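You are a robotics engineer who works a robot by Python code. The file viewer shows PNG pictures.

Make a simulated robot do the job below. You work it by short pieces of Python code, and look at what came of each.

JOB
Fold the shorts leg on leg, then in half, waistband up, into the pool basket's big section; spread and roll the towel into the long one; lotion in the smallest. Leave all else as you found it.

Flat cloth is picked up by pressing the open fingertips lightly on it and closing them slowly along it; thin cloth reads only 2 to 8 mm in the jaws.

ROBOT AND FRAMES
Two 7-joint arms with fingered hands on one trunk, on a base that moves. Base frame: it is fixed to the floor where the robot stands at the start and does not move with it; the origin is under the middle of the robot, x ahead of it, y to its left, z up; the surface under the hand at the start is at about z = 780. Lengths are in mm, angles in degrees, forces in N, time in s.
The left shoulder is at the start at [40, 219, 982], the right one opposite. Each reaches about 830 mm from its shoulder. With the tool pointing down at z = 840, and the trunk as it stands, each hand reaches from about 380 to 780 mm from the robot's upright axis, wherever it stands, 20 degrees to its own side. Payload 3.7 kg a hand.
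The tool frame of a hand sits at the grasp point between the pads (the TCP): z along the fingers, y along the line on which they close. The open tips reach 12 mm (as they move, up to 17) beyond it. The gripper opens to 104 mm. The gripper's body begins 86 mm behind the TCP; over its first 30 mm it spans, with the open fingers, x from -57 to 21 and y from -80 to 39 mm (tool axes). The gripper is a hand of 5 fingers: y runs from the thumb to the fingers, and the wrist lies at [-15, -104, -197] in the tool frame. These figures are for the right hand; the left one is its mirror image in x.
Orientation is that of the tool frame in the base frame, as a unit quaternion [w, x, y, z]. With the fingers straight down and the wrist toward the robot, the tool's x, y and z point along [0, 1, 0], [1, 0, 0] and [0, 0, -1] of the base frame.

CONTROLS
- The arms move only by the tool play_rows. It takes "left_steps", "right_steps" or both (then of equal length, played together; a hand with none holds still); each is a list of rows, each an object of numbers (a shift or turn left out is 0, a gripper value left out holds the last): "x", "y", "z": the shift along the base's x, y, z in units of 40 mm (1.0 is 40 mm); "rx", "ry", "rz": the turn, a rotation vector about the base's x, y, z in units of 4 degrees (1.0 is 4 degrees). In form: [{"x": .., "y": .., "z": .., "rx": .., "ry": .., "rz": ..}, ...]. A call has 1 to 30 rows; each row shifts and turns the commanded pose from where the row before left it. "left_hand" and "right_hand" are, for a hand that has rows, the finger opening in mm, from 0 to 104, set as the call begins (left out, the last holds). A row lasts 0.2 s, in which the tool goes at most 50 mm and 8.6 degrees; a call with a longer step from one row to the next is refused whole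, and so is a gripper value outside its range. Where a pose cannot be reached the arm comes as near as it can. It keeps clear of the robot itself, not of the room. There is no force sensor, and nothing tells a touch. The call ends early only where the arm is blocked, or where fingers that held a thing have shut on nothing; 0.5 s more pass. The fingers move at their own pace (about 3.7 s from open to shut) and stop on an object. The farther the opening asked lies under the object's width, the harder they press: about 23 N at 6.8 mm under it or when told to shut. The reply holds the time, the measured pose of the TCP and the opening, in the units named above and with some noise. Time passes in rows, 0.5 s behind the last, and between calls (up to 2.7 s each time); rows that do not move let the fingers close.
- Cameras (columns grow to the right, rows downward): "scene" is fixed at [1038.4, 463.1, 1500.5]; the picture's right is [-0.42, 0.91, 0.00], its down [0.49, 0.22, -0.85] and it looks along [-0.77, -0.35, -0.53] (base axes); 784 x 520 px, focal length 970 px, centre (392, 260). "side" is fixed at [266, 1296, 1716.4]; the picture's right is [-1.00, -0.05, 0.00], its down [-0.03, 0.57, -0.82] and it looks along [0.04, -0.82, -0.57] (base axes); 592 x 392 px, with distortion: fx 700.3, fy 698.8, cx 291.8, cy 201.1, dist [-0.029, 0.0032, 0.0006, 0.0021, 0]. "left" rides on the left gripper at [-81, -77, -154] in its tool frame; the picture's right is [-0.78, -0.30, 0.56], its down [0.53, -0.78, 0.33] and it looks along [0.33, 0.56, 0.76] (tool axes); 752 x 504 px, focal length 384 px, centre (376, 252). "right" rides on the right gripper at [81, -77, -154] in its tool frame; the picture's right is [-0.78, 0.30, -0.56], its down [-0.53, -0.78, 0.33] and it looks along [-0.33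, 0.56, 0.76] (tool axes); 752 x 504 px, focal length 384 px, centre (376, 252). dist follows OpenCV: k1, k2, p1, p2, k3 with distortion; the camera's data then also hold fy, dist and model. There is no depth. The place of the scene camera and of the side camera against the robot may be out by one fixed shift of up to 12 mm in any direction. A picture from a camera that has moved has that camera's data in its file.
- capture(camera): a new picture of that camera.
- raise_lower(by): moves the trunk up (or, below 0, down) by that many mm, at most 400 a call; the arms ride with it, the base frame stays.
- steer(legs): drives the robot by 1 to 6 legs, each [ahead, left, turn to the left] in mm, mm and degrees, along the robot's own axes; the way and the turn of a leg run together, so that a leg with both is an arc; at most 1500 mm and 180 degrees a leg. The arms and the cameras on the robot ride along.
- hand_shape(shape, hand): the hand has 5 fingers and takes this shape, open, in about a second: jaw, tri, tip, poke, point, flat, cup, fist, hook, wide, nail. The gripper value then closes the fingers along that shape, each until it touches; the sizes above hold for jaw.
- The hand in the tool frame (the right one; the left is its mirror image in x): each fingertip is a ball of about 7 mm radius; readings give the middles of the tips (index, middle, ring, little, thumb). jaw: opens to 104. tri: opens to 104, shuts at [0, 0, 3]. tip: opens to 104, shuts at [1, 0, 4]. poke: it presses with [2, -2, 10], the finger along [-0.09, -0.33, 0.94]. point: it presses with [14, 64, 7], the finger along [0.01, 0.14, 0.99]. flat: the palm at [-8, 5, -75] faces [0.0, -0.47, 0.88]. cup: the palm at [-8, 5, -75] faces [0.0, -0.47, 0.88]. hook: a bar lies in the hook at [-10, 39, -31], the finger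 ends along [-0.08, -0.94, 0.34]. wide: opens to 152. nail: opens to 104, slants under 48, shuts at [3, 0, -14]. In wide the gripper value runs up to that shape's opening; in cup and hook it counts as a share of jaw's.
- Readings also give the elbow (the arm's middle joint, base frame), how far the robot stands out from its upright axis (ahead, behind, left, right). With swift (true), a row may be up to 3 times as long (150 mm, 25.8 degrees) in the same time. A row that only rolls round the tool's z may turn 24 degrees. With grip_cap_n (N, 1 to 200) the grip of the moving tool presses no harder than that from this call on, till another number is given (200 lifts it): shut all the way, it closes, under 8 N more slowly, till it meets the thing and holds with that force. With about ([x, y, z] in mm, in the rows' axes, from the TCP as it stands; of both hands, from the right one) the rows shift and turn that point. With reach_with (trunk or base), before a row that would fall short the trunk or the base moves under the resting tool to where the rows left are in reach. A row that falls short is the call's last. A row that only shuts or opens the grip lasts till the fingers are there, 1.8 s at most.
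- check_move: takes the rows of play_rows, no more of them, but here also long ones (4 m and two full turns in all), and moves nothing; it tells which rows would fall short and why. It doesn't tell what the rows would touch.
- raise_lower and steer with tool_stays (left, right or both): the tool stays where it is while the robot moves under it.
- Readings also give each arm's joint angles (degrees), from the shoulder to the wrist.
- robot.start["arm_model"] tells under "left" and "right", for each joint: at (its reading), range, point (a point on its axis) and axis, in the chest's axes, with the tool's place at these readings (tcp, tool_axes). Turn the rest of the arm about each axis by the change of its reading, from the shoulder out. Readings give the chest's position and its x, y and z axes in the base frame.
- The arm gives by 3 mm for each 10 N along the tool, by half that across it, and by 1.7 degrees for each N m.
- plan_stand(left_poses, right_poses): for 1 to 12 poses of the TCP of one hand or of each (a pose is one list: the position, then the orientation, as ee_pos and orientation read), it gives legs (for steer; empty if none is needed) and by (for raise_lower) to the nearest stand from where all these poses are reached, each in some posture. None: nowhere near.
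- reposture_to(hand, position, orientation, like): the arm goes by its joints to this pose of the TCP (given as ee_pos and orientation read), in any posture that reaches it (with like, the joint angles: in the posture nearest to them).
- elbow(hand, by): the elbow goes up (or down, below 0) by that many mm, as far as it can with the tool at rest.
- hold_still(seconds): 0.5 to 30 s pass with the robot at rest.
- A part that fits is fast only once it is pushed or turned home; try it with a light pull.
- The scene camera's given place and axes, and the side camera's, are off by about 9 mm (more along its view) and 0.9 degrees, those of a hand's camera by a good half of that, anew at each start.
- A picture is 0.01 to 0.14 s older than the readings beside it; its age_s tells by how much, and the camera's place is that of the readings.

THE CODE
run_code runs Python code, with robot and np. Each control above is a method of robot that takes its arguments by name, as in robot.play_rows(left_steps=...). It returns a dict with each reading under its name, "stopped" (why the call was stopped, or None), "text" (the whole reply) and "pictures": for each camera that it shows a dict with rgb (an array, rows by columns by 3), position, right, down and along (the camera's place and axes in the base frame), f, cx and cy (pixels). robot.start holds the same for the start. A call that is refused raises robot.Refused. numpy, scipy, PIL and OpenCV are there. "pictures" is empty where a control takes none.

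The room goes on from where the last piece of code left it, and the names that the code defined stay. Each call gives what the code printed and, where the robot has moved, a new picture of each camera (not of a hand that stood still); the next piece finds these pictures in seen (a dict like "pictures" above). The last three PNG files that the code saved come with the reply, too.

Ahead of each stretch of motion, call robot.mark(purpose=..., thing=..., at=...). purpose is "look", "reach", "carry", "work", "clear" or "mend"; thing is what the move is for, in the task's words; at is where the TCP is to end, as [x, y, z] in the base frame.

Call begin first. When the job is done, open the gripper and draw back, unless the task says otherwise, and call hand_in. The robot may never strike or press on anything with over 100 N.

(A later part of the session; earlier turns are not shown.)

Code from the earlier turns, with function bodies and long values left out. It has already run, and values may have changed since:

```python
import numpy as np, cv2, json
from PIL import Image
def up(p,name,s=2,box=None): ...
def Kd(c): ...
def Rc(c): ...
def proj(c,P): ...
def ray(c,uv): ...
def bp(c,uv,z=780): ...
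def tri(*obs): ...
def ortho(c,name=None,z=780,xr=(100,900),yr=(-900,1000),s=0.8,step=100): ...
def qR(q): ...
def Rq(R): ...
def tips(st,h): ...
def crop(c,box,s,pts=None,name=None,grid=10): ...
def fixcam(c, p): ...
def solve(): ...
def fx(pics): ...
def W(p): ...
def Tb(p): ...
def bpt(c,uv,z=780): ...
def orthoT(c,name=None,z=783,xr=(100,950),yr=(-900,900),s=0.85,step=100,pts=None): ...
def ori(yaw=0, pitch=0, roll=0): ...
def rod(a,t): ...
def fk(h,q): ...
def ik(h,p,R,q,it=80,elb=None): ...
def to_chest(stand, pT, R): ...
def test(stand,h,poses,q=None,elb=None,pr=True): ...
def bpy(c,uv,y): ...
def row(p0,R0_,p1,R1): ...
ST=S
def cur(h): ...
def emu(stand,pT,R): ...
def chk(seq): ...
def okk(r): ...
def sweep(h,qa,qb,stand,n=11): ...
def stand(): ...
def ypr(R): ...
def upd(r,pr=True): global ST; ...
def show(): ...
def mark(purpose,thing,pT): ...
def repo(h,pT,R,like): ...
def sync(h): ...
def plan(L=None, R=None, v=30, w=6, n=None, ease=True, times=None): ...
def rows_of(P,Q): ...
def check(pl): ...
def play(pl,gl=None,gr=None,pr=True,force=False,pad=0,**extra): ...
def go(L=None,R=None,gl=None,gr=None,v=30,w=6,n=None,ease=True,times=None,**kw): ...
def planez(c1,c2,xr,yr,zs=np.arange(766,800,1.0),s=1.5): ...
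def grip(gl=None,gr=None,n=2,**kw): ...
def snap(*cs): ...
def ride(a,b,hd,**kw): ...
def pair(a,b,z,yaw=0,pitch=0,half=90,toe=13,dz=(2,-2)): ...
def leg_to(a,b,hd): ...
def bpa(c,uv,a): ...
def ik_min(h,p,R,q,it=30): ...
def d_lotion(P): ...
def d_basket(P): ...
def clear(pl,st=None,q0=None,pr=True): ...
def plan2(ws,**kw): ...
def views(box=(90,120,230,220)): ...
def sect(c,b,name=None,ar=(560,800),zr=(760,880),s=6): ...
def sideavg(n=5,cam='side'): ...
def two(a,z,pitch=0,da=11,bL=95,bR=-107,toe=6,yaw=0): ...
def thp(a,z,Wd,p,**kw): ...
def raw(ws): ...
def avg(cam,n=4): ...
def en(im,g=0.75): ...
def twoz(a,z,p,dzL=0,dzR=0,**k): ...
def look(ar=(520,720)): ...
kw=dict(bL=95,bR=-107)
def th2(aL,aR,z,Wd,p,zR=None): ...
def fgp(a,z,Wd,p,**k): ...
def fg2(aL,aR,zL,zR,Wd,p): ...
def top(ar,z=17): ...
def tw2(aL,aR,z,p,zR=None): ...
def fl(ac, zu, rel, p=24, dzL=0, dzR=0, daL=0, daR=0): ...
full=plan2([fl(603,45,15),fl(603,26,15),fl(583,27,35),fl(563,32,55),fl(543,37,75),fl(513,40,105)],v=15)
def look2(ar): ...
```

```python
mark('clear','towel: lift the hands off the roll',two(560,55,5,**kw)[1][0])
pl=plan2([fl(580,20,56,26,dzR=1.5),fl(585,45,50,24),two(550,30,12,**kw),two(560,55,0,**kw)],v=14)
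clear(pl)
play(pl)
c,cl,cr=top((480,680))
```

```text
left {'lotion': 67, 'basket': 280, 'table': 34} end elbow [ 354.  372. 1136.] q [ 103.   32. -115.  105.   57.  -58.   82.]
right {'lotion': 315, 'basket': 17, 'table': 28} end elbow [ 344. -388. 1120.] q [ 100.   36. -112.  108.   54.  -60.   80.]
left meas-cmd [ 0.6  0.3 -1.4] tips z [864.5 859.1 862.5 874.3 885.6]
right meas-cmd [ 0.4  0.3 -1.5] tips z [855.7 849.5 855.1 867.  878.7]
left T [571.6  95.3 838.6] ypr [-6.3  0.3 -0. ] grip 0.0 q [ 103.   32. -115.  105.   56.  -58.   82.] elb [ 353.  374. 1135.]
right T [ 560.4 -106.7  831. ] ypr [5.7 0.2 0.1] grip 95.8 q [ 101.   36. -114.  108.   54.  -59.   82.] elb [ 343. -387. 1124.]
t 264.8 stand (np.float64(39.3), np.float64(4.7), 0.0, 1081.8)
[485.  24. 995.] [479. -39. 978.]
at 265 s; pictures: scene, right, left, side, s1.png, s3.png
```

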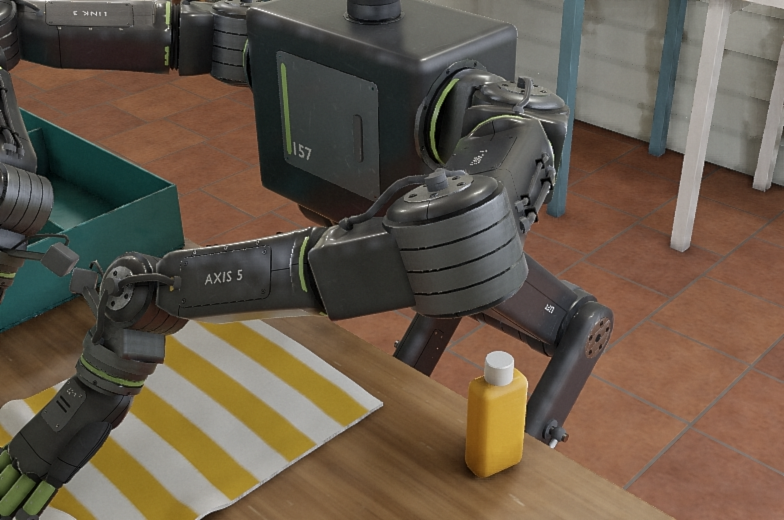

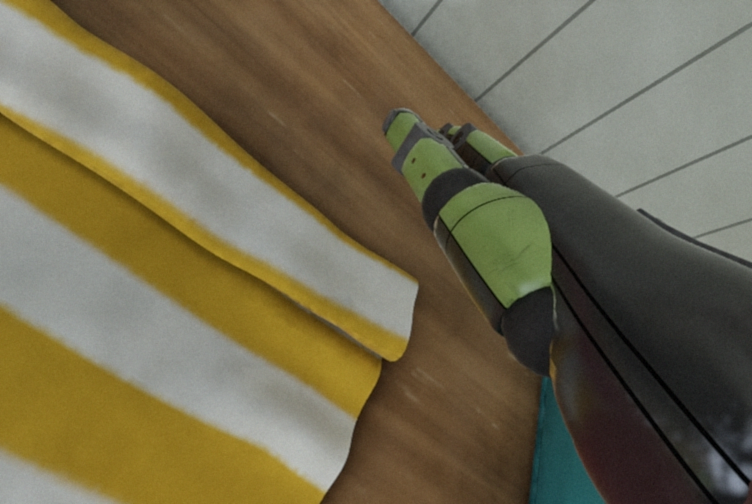

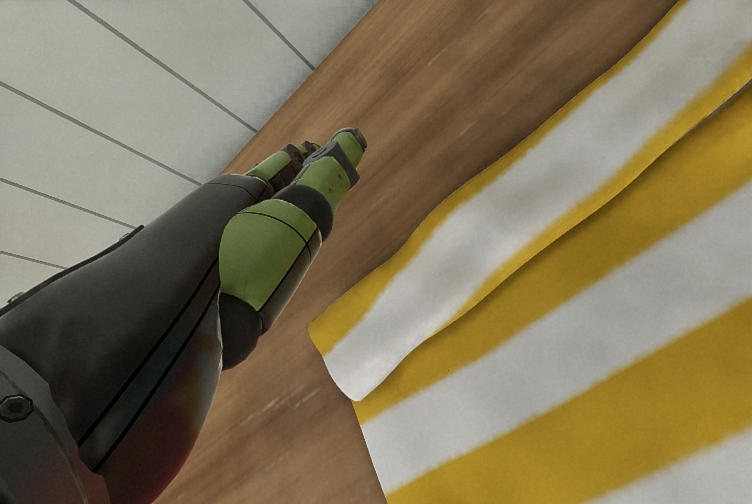

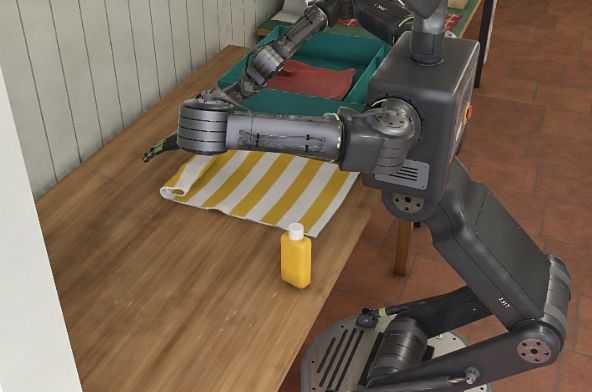

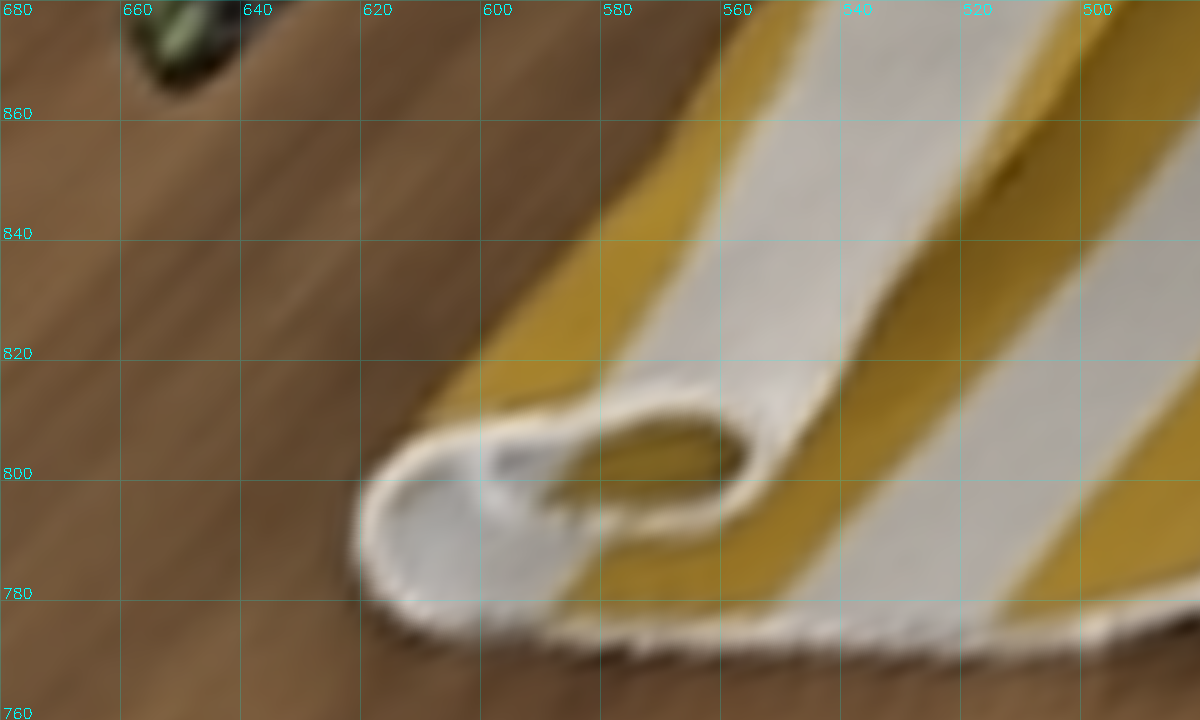

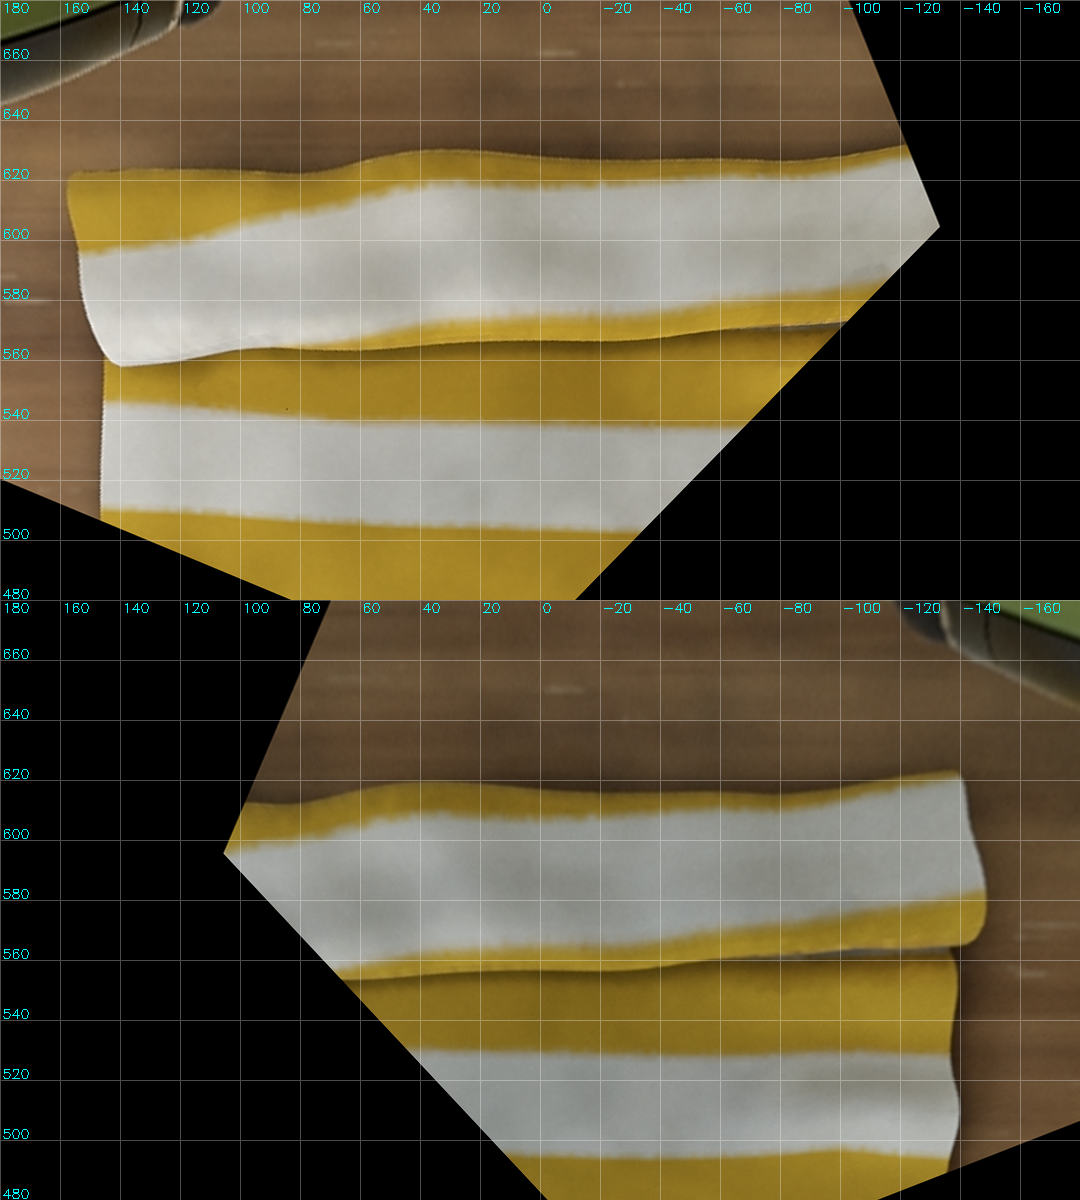

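```python
for h in ('left','right'):
    r=robot.hand_shape(shape='jaw',hand=h); upd(r,False)
aL,aR=580,585
mark('reach','towel: pinch the back of the roll',th2(aL,aR,19,32,-13)[1][0])
pl=plan2([th2(aL-4,aR-4,56,50,-9),th2(aL,aR,50,32,-13)],v=6,n=12)
play(pl,32,32,pr=False,pad=2)
play(plan2([th2(aL,aR,19,32,-13)],v=9))
c,cl,cr=look((480,680))
```

```text
left meas-cmd [ 0.7  1.  -0.9] tips z [793.  792.6 795.6 806.7 803.6]
right meas-cmd [ 0.7 -0.1 -1.8] tips z [784.6 783.5 787.8 798.9 795.4]
left T [615.8  96.  801.7] ypr [ -5.7 -12.6  -1.4] grip 32.2 q [  96.   24. -112.   80.   79.  -56.   58.] elb [ 375.  335. 1107.]
right T [ 609.7 -107.1  793.3] ypr [  5.8 -12.9   1.1] grip 33.7 q [  95.   27. -111.   82.   77.  -56.   57.] elb [ 369. -343. 1099.]
t 271.4 stand (np.float64(39.3), np.float64(4.7), 0.0, 1081.0)
at 271 s; pictures: scene, right, left, side, s1.png, s2.png
```

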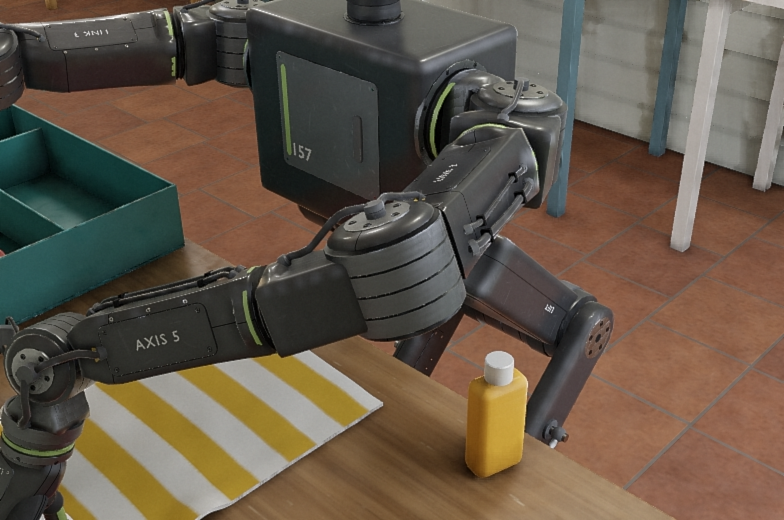

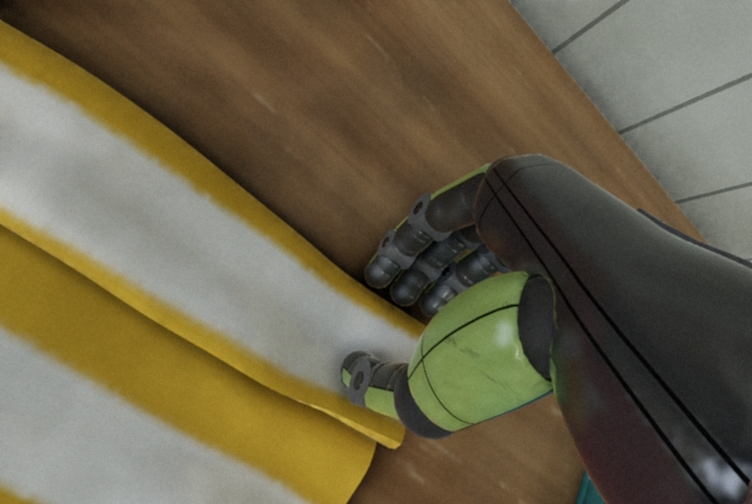

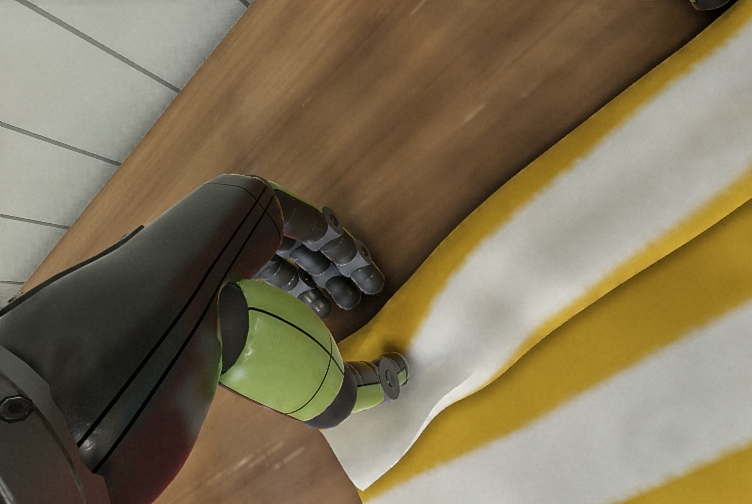

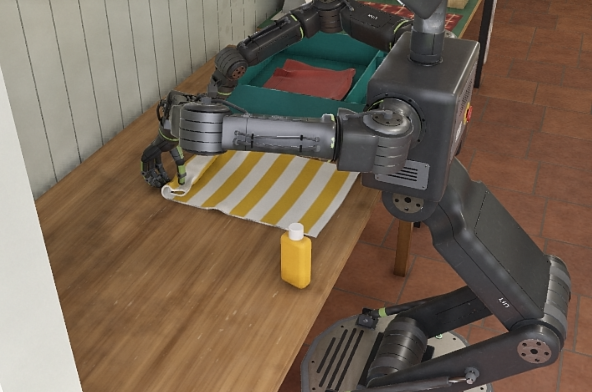

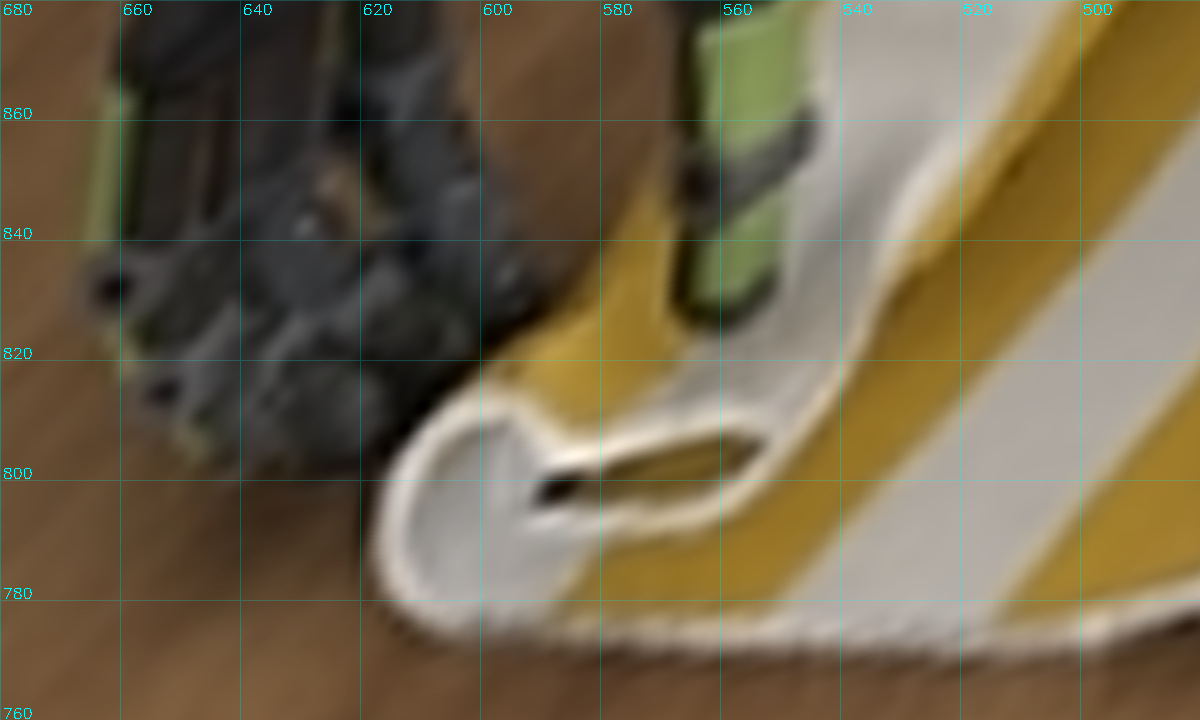

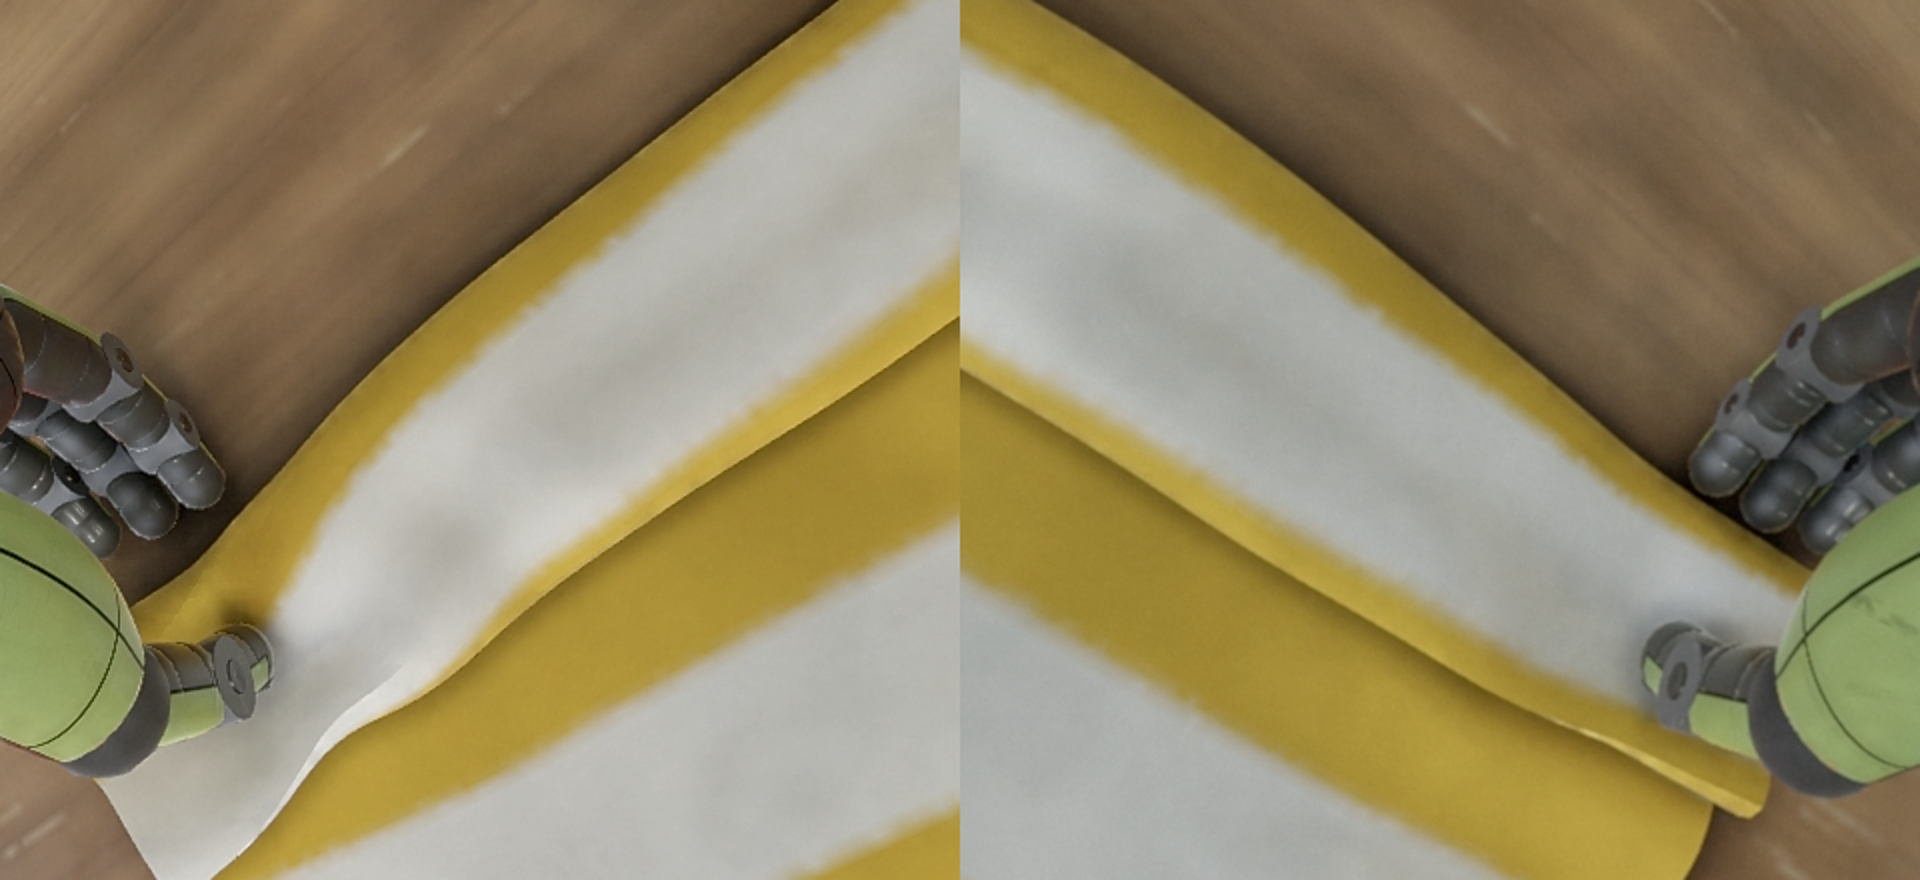

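```python
ws=[th2(aL+d,aR+d,z,w_,p) for d,z,w_,p in zip([2,4,6,8,8,8,8],[19,19,19,19.5,21,23,25],[26.4,20.8,15.2,9.6,4,0,0],[-13.5,-12.5,-8,-2,5,10,12])]
mark('work','towel: third turn of the roll',ws[-1][1][0])
play(raw(ws),0,0,pad=1)
c,cl,cr=look((480,680))
```

```text
left meas-cmd [-0.1  1.1 -1.1] tips z [810.5 810.4 813.8 827.6 807.9]
right meas-cmd [ 0.5  0.2 -1.6] tips z [802.7 801.6 806.1 820.  800.4]
left T [605.6  96.1 814.4] ypr [-6.  12.   1.3] grip 0.0 q [  97.   31. -117.  104.   35.  -57.   93.] elb [ 359.  369. 1108.]
right T [ 600.3 -106.8  806.4] ypr [ 6.  11.7 -1.3] grip 0.0 q [  94.   34. -114.  105.   33.  -58.   91.] elb [ 348. -382. 1092.]
t 273.5 stand (np.float64(39.3), np.float64(4.7), 0.0, 1080.7)
at 274 s; pictures: scene, right, left, side, s1.png, s2.png
```

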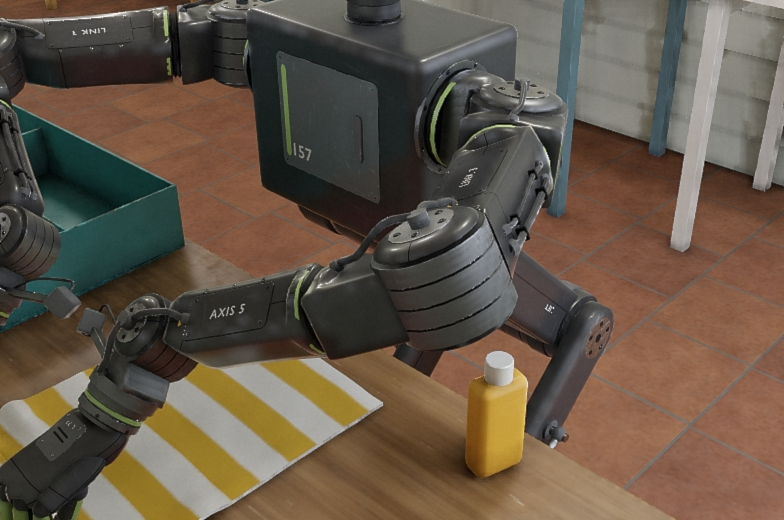

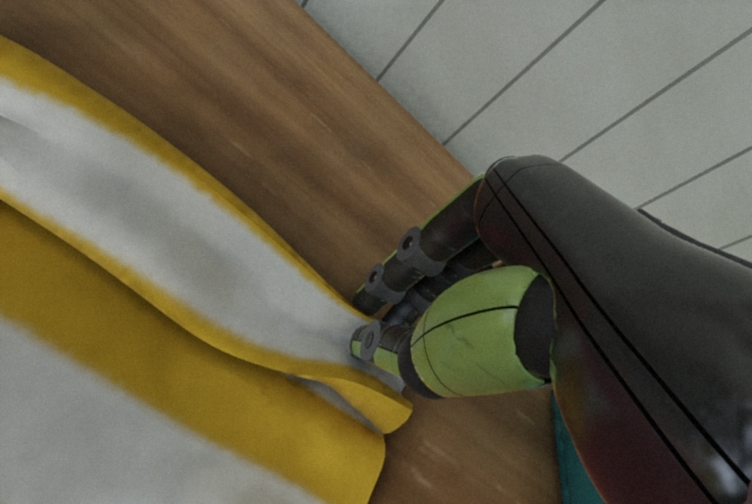

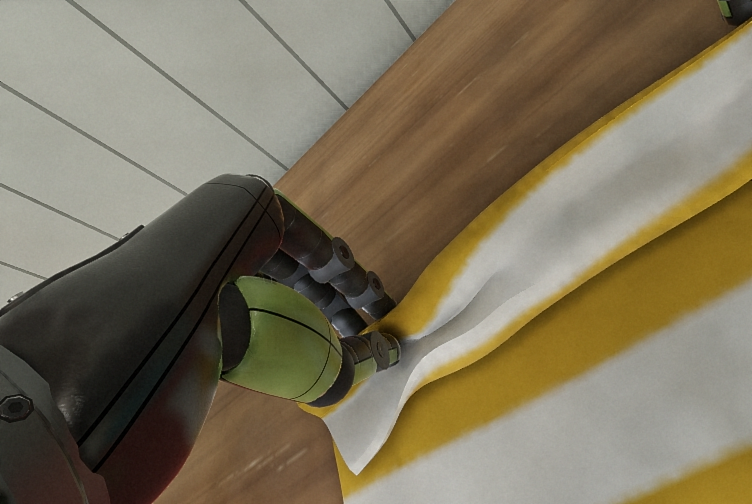

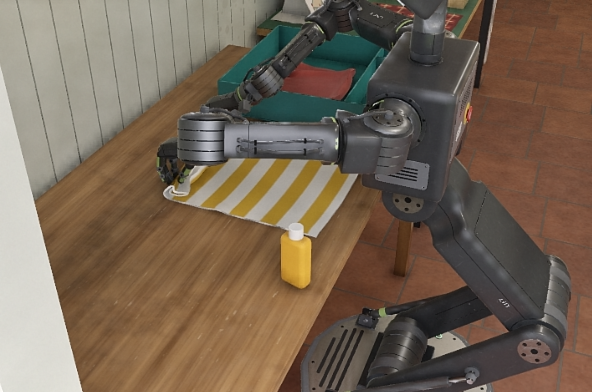

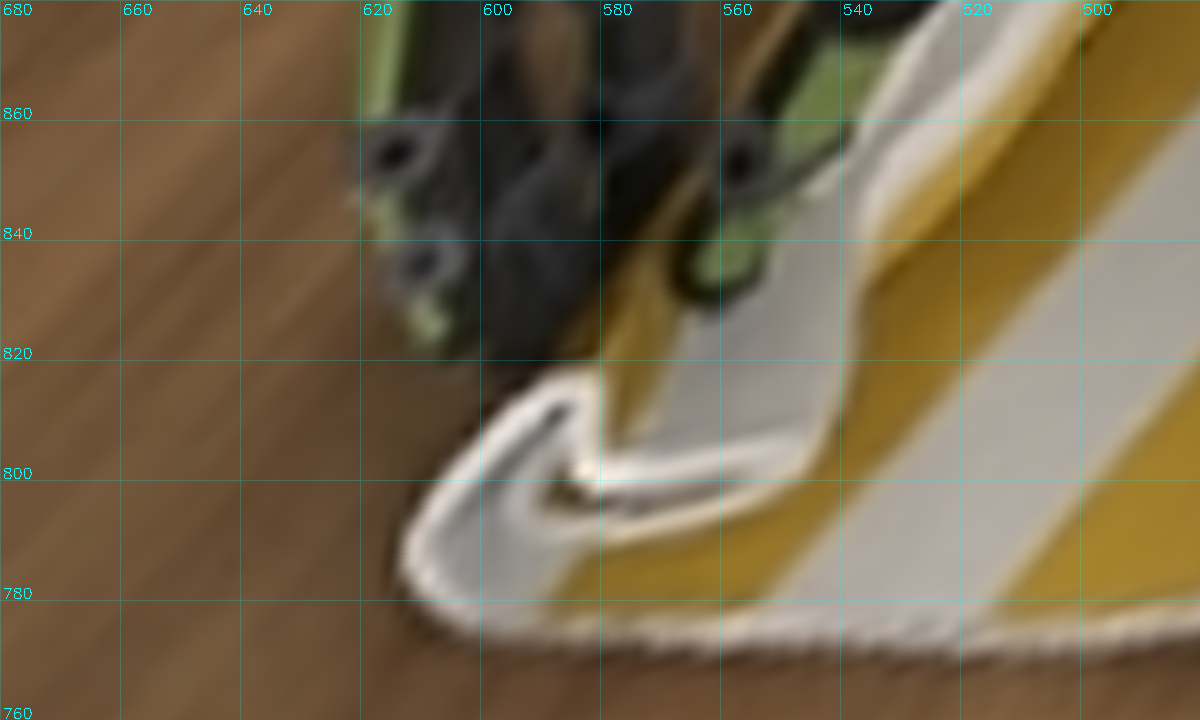

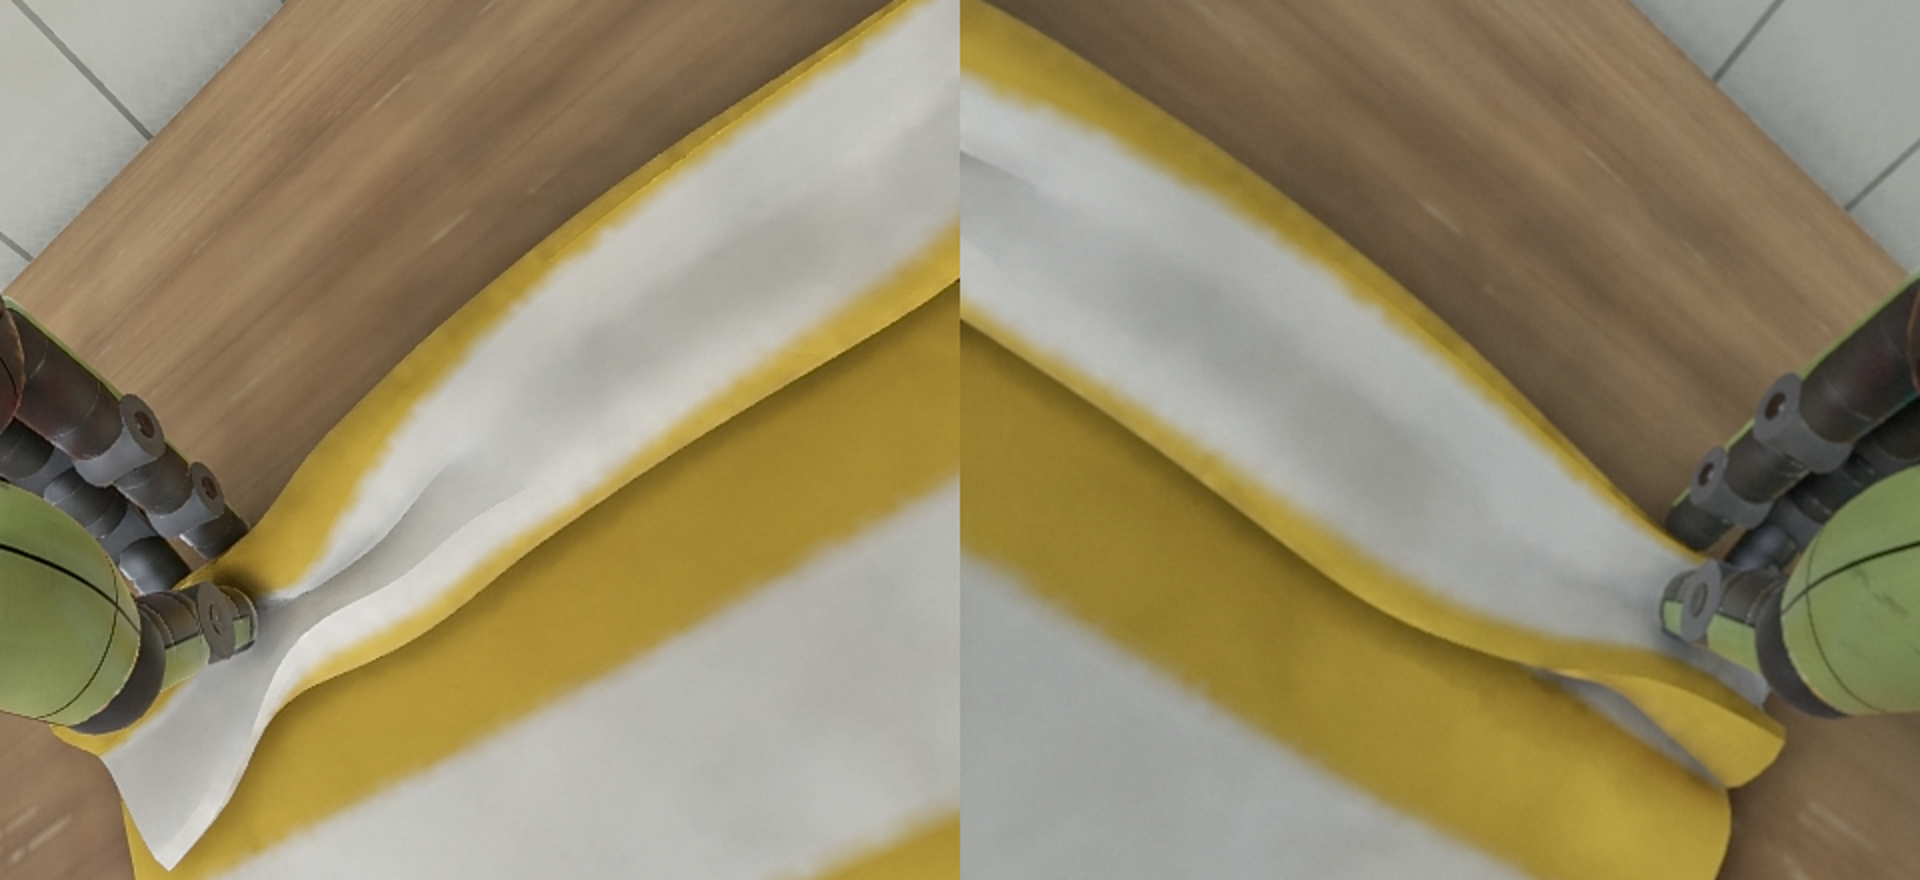

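```python
kw=dict(bL=96.5,bR=-108.5)
mark('work','towel: third turn of the roll',tw2(558,563,43,32)[1][0])
pl=plan2([tw2(586,591,39,19),tw2(573,578,43,26),tw2(558,563,43,32)],v=9)
play(pl)
c,cl,cr=look((480,680))
```

```text
left meas-cmd [-0.2  1.  -0.8] tips z [825.4 825.3 827.8 840.8 817.4]
right meas-cmd [-0.1  0.3 -1.9] tips z [817.8 817.4 819.2 832.7 810.4]
left T [568.8  97.5 827.2] ypr [-5.2 31.9  3.4] grip 0.0 q [  91.   34. -120.  119.    2.  -77.  110.] elb [ 352.  384. 1075.]
right T [ 562.9 -108.2  818.6] ypr [ 4.9 31.6 -2.9] grip 0.0 q [  87.   38. -118.  120.   -1.  -76.  107.] elb [ 338. -397. 1059.]
t 275.9 stand (np.float64(39.3), np.float64(4.7), 0.0, 1081.5)
at 276 s; pictures: scene, right, left, side, s1.png, s2.png
```

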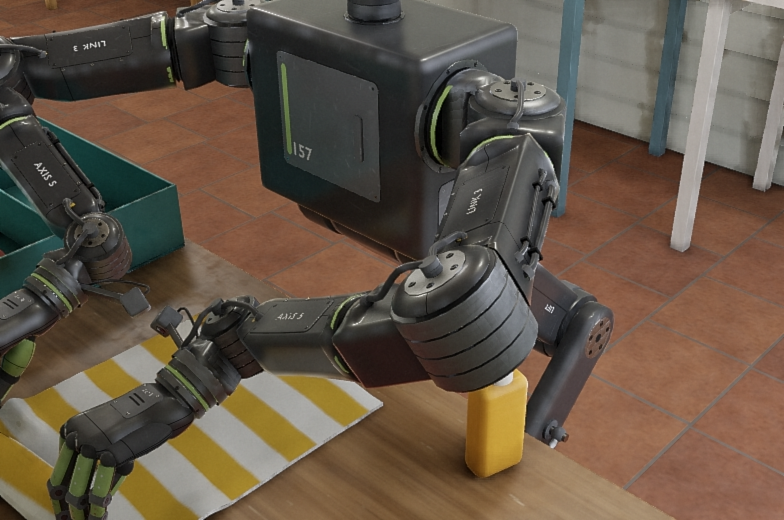

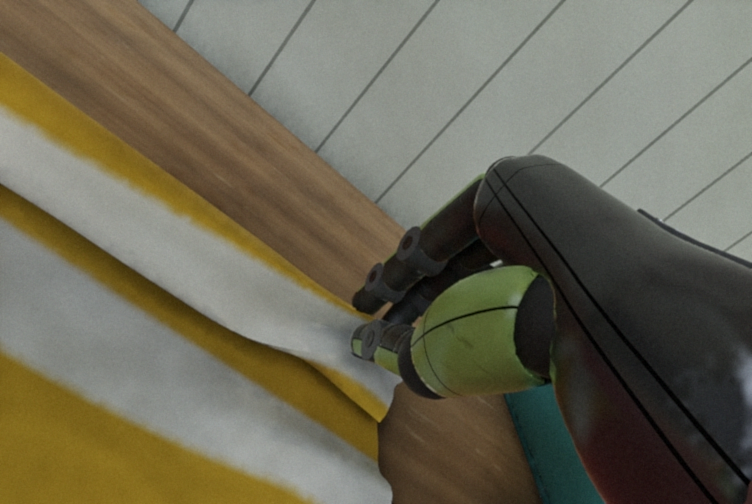

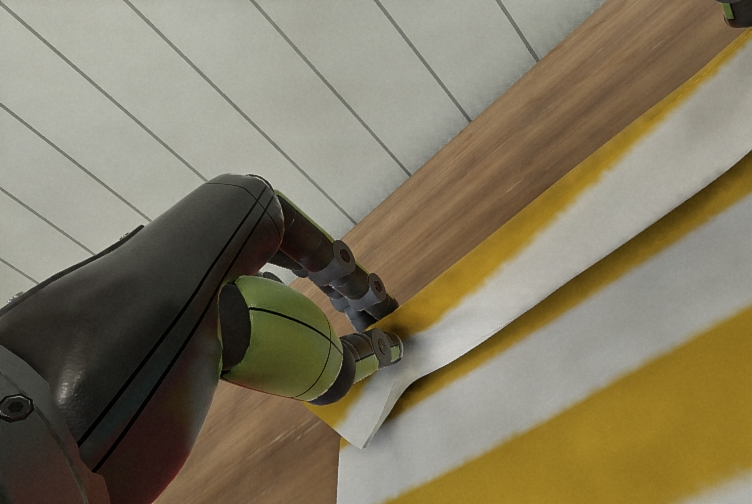

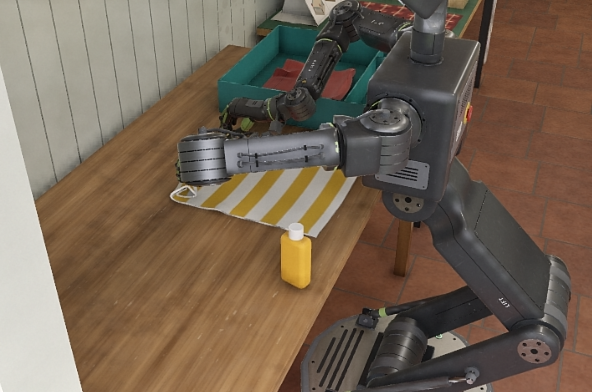

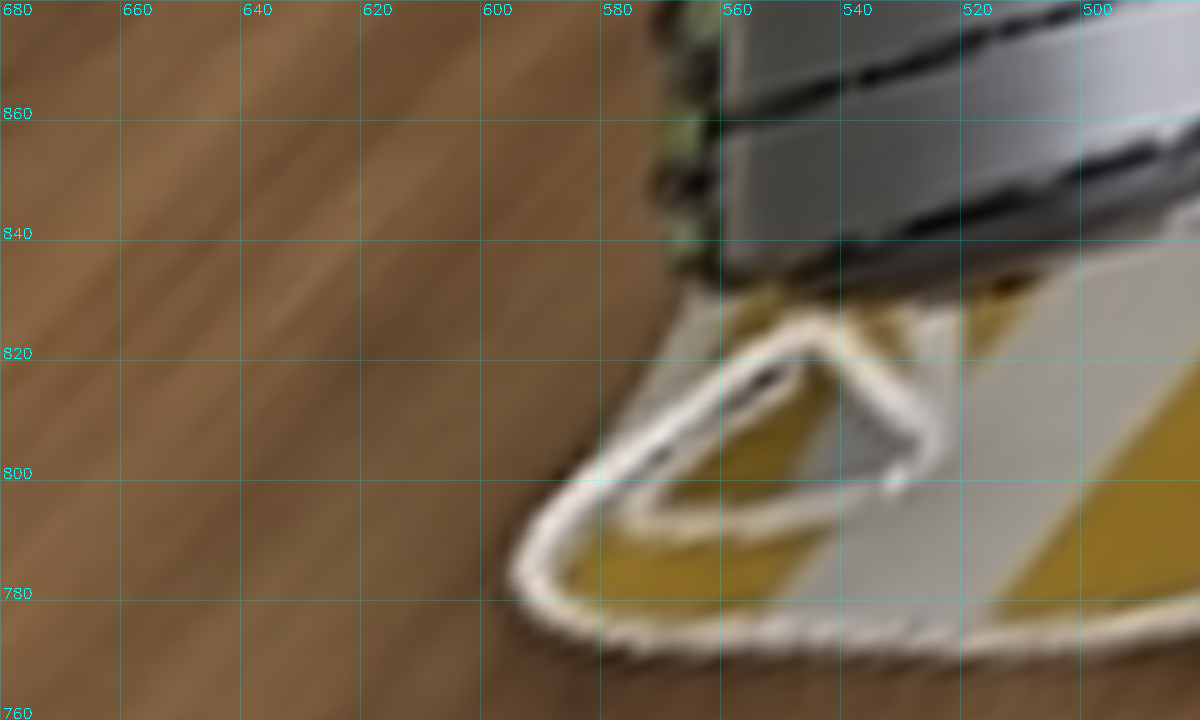

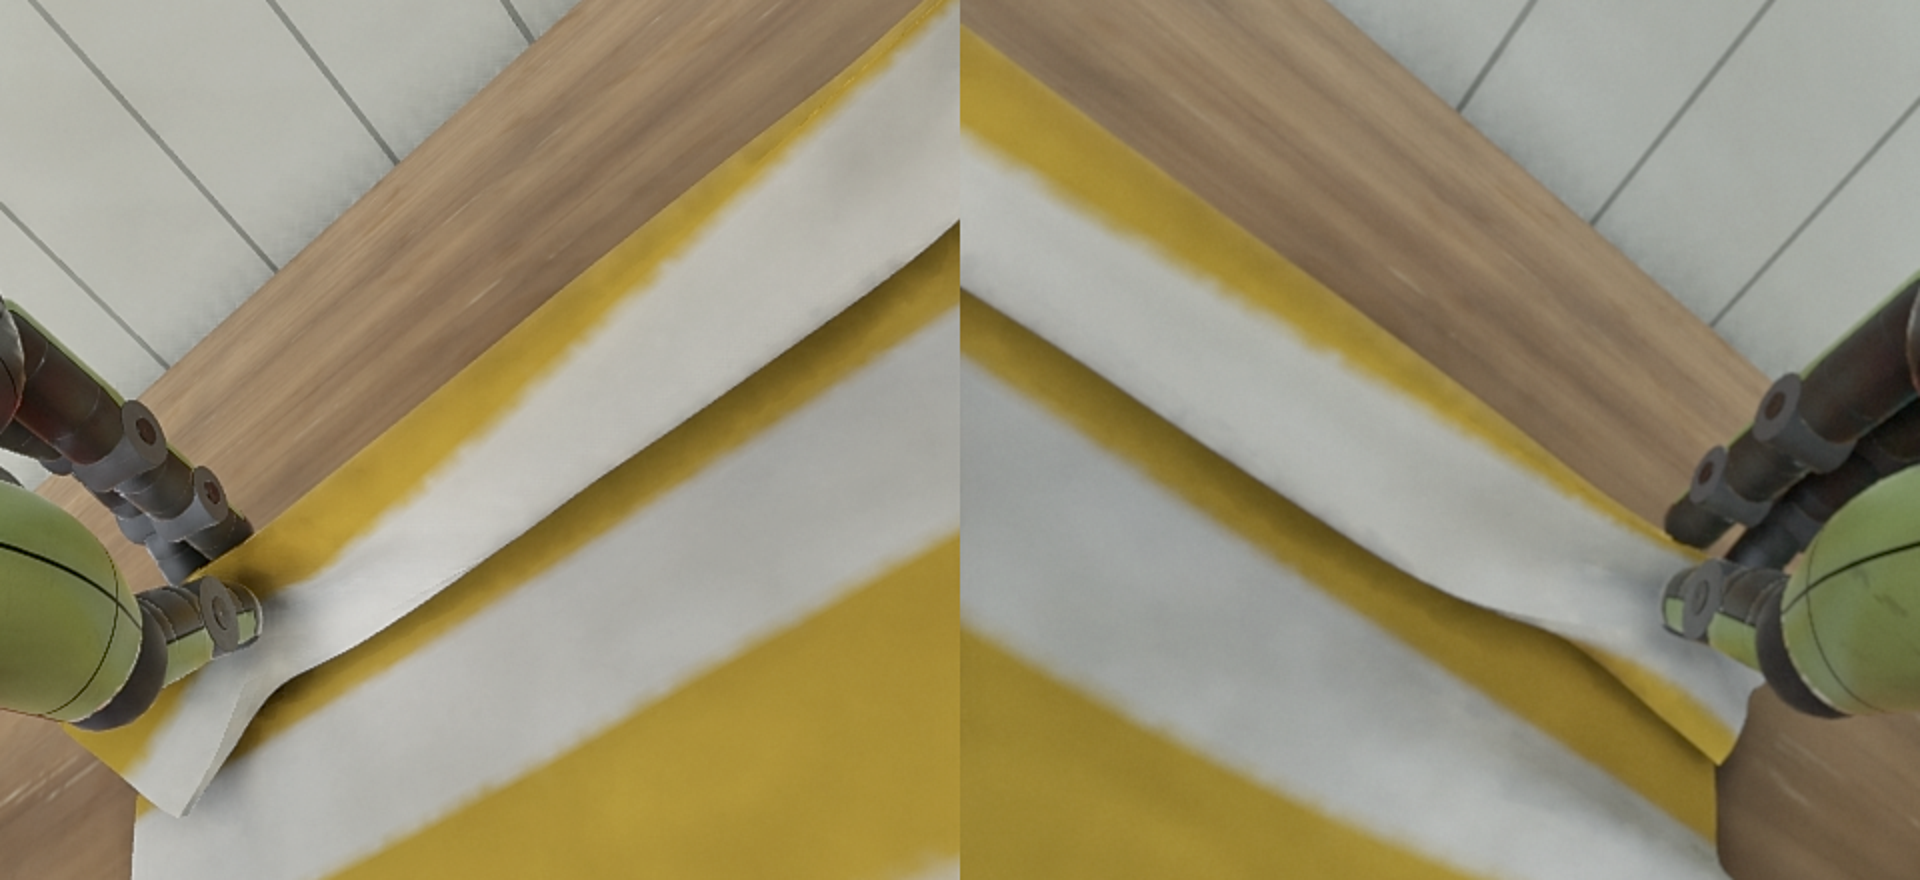

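```python
mark('work','towel: third turn of the roll',tw2(516,523,34,42)[1][0])
pl=plan2([tw2(536,542,41,38),tw2(516,523,34,42)],v=9)
clear(pl)
play(pl)
c,cl,cr=look((440,640))
```

```text
left {'lotion': 66, 'basket': 282, 'table': 58} end elbow [ 354.  376. 1040.] q [  84.   32. -125.  125.  -16.  -92.  114.]
right {'lotion': 313, 'basket': 30, 'table': 51} end elbow [ 336. -395. 1024.] q [  80.   37. -123.  126.  -20.  -89.  112.]
left meas-cmd [-0.1  0.2 -0.6] tips z [817.8 817.7 819.4 831.4 807.3]
right meas-cmd [-0.1  0.3 -1.4] tips z [810.6 810.5 811.3 823.9 801. ]
left T [526.9  96.7 818.4] ypr [-4.6 41.8  3.9] grip 0.0 q [  82.   33. -124.  125.  -16.  -92.  113.] elb [ 350.  381. 1034.]
right T [ 522.9 -108.2  810.1] ypr [ 4.5 41.8 -3.9] grip 0.0 q [  80.   37. -123.  126.  -20.  -89.  112.] elb [ 334. -393. 1024.]
t 278.9 stand (np.float64(39.3), np.float64(4.7), 0.0, 1081.4)
at 279 s; pictures: scene, right, left, side, s1.png, s2.png
```

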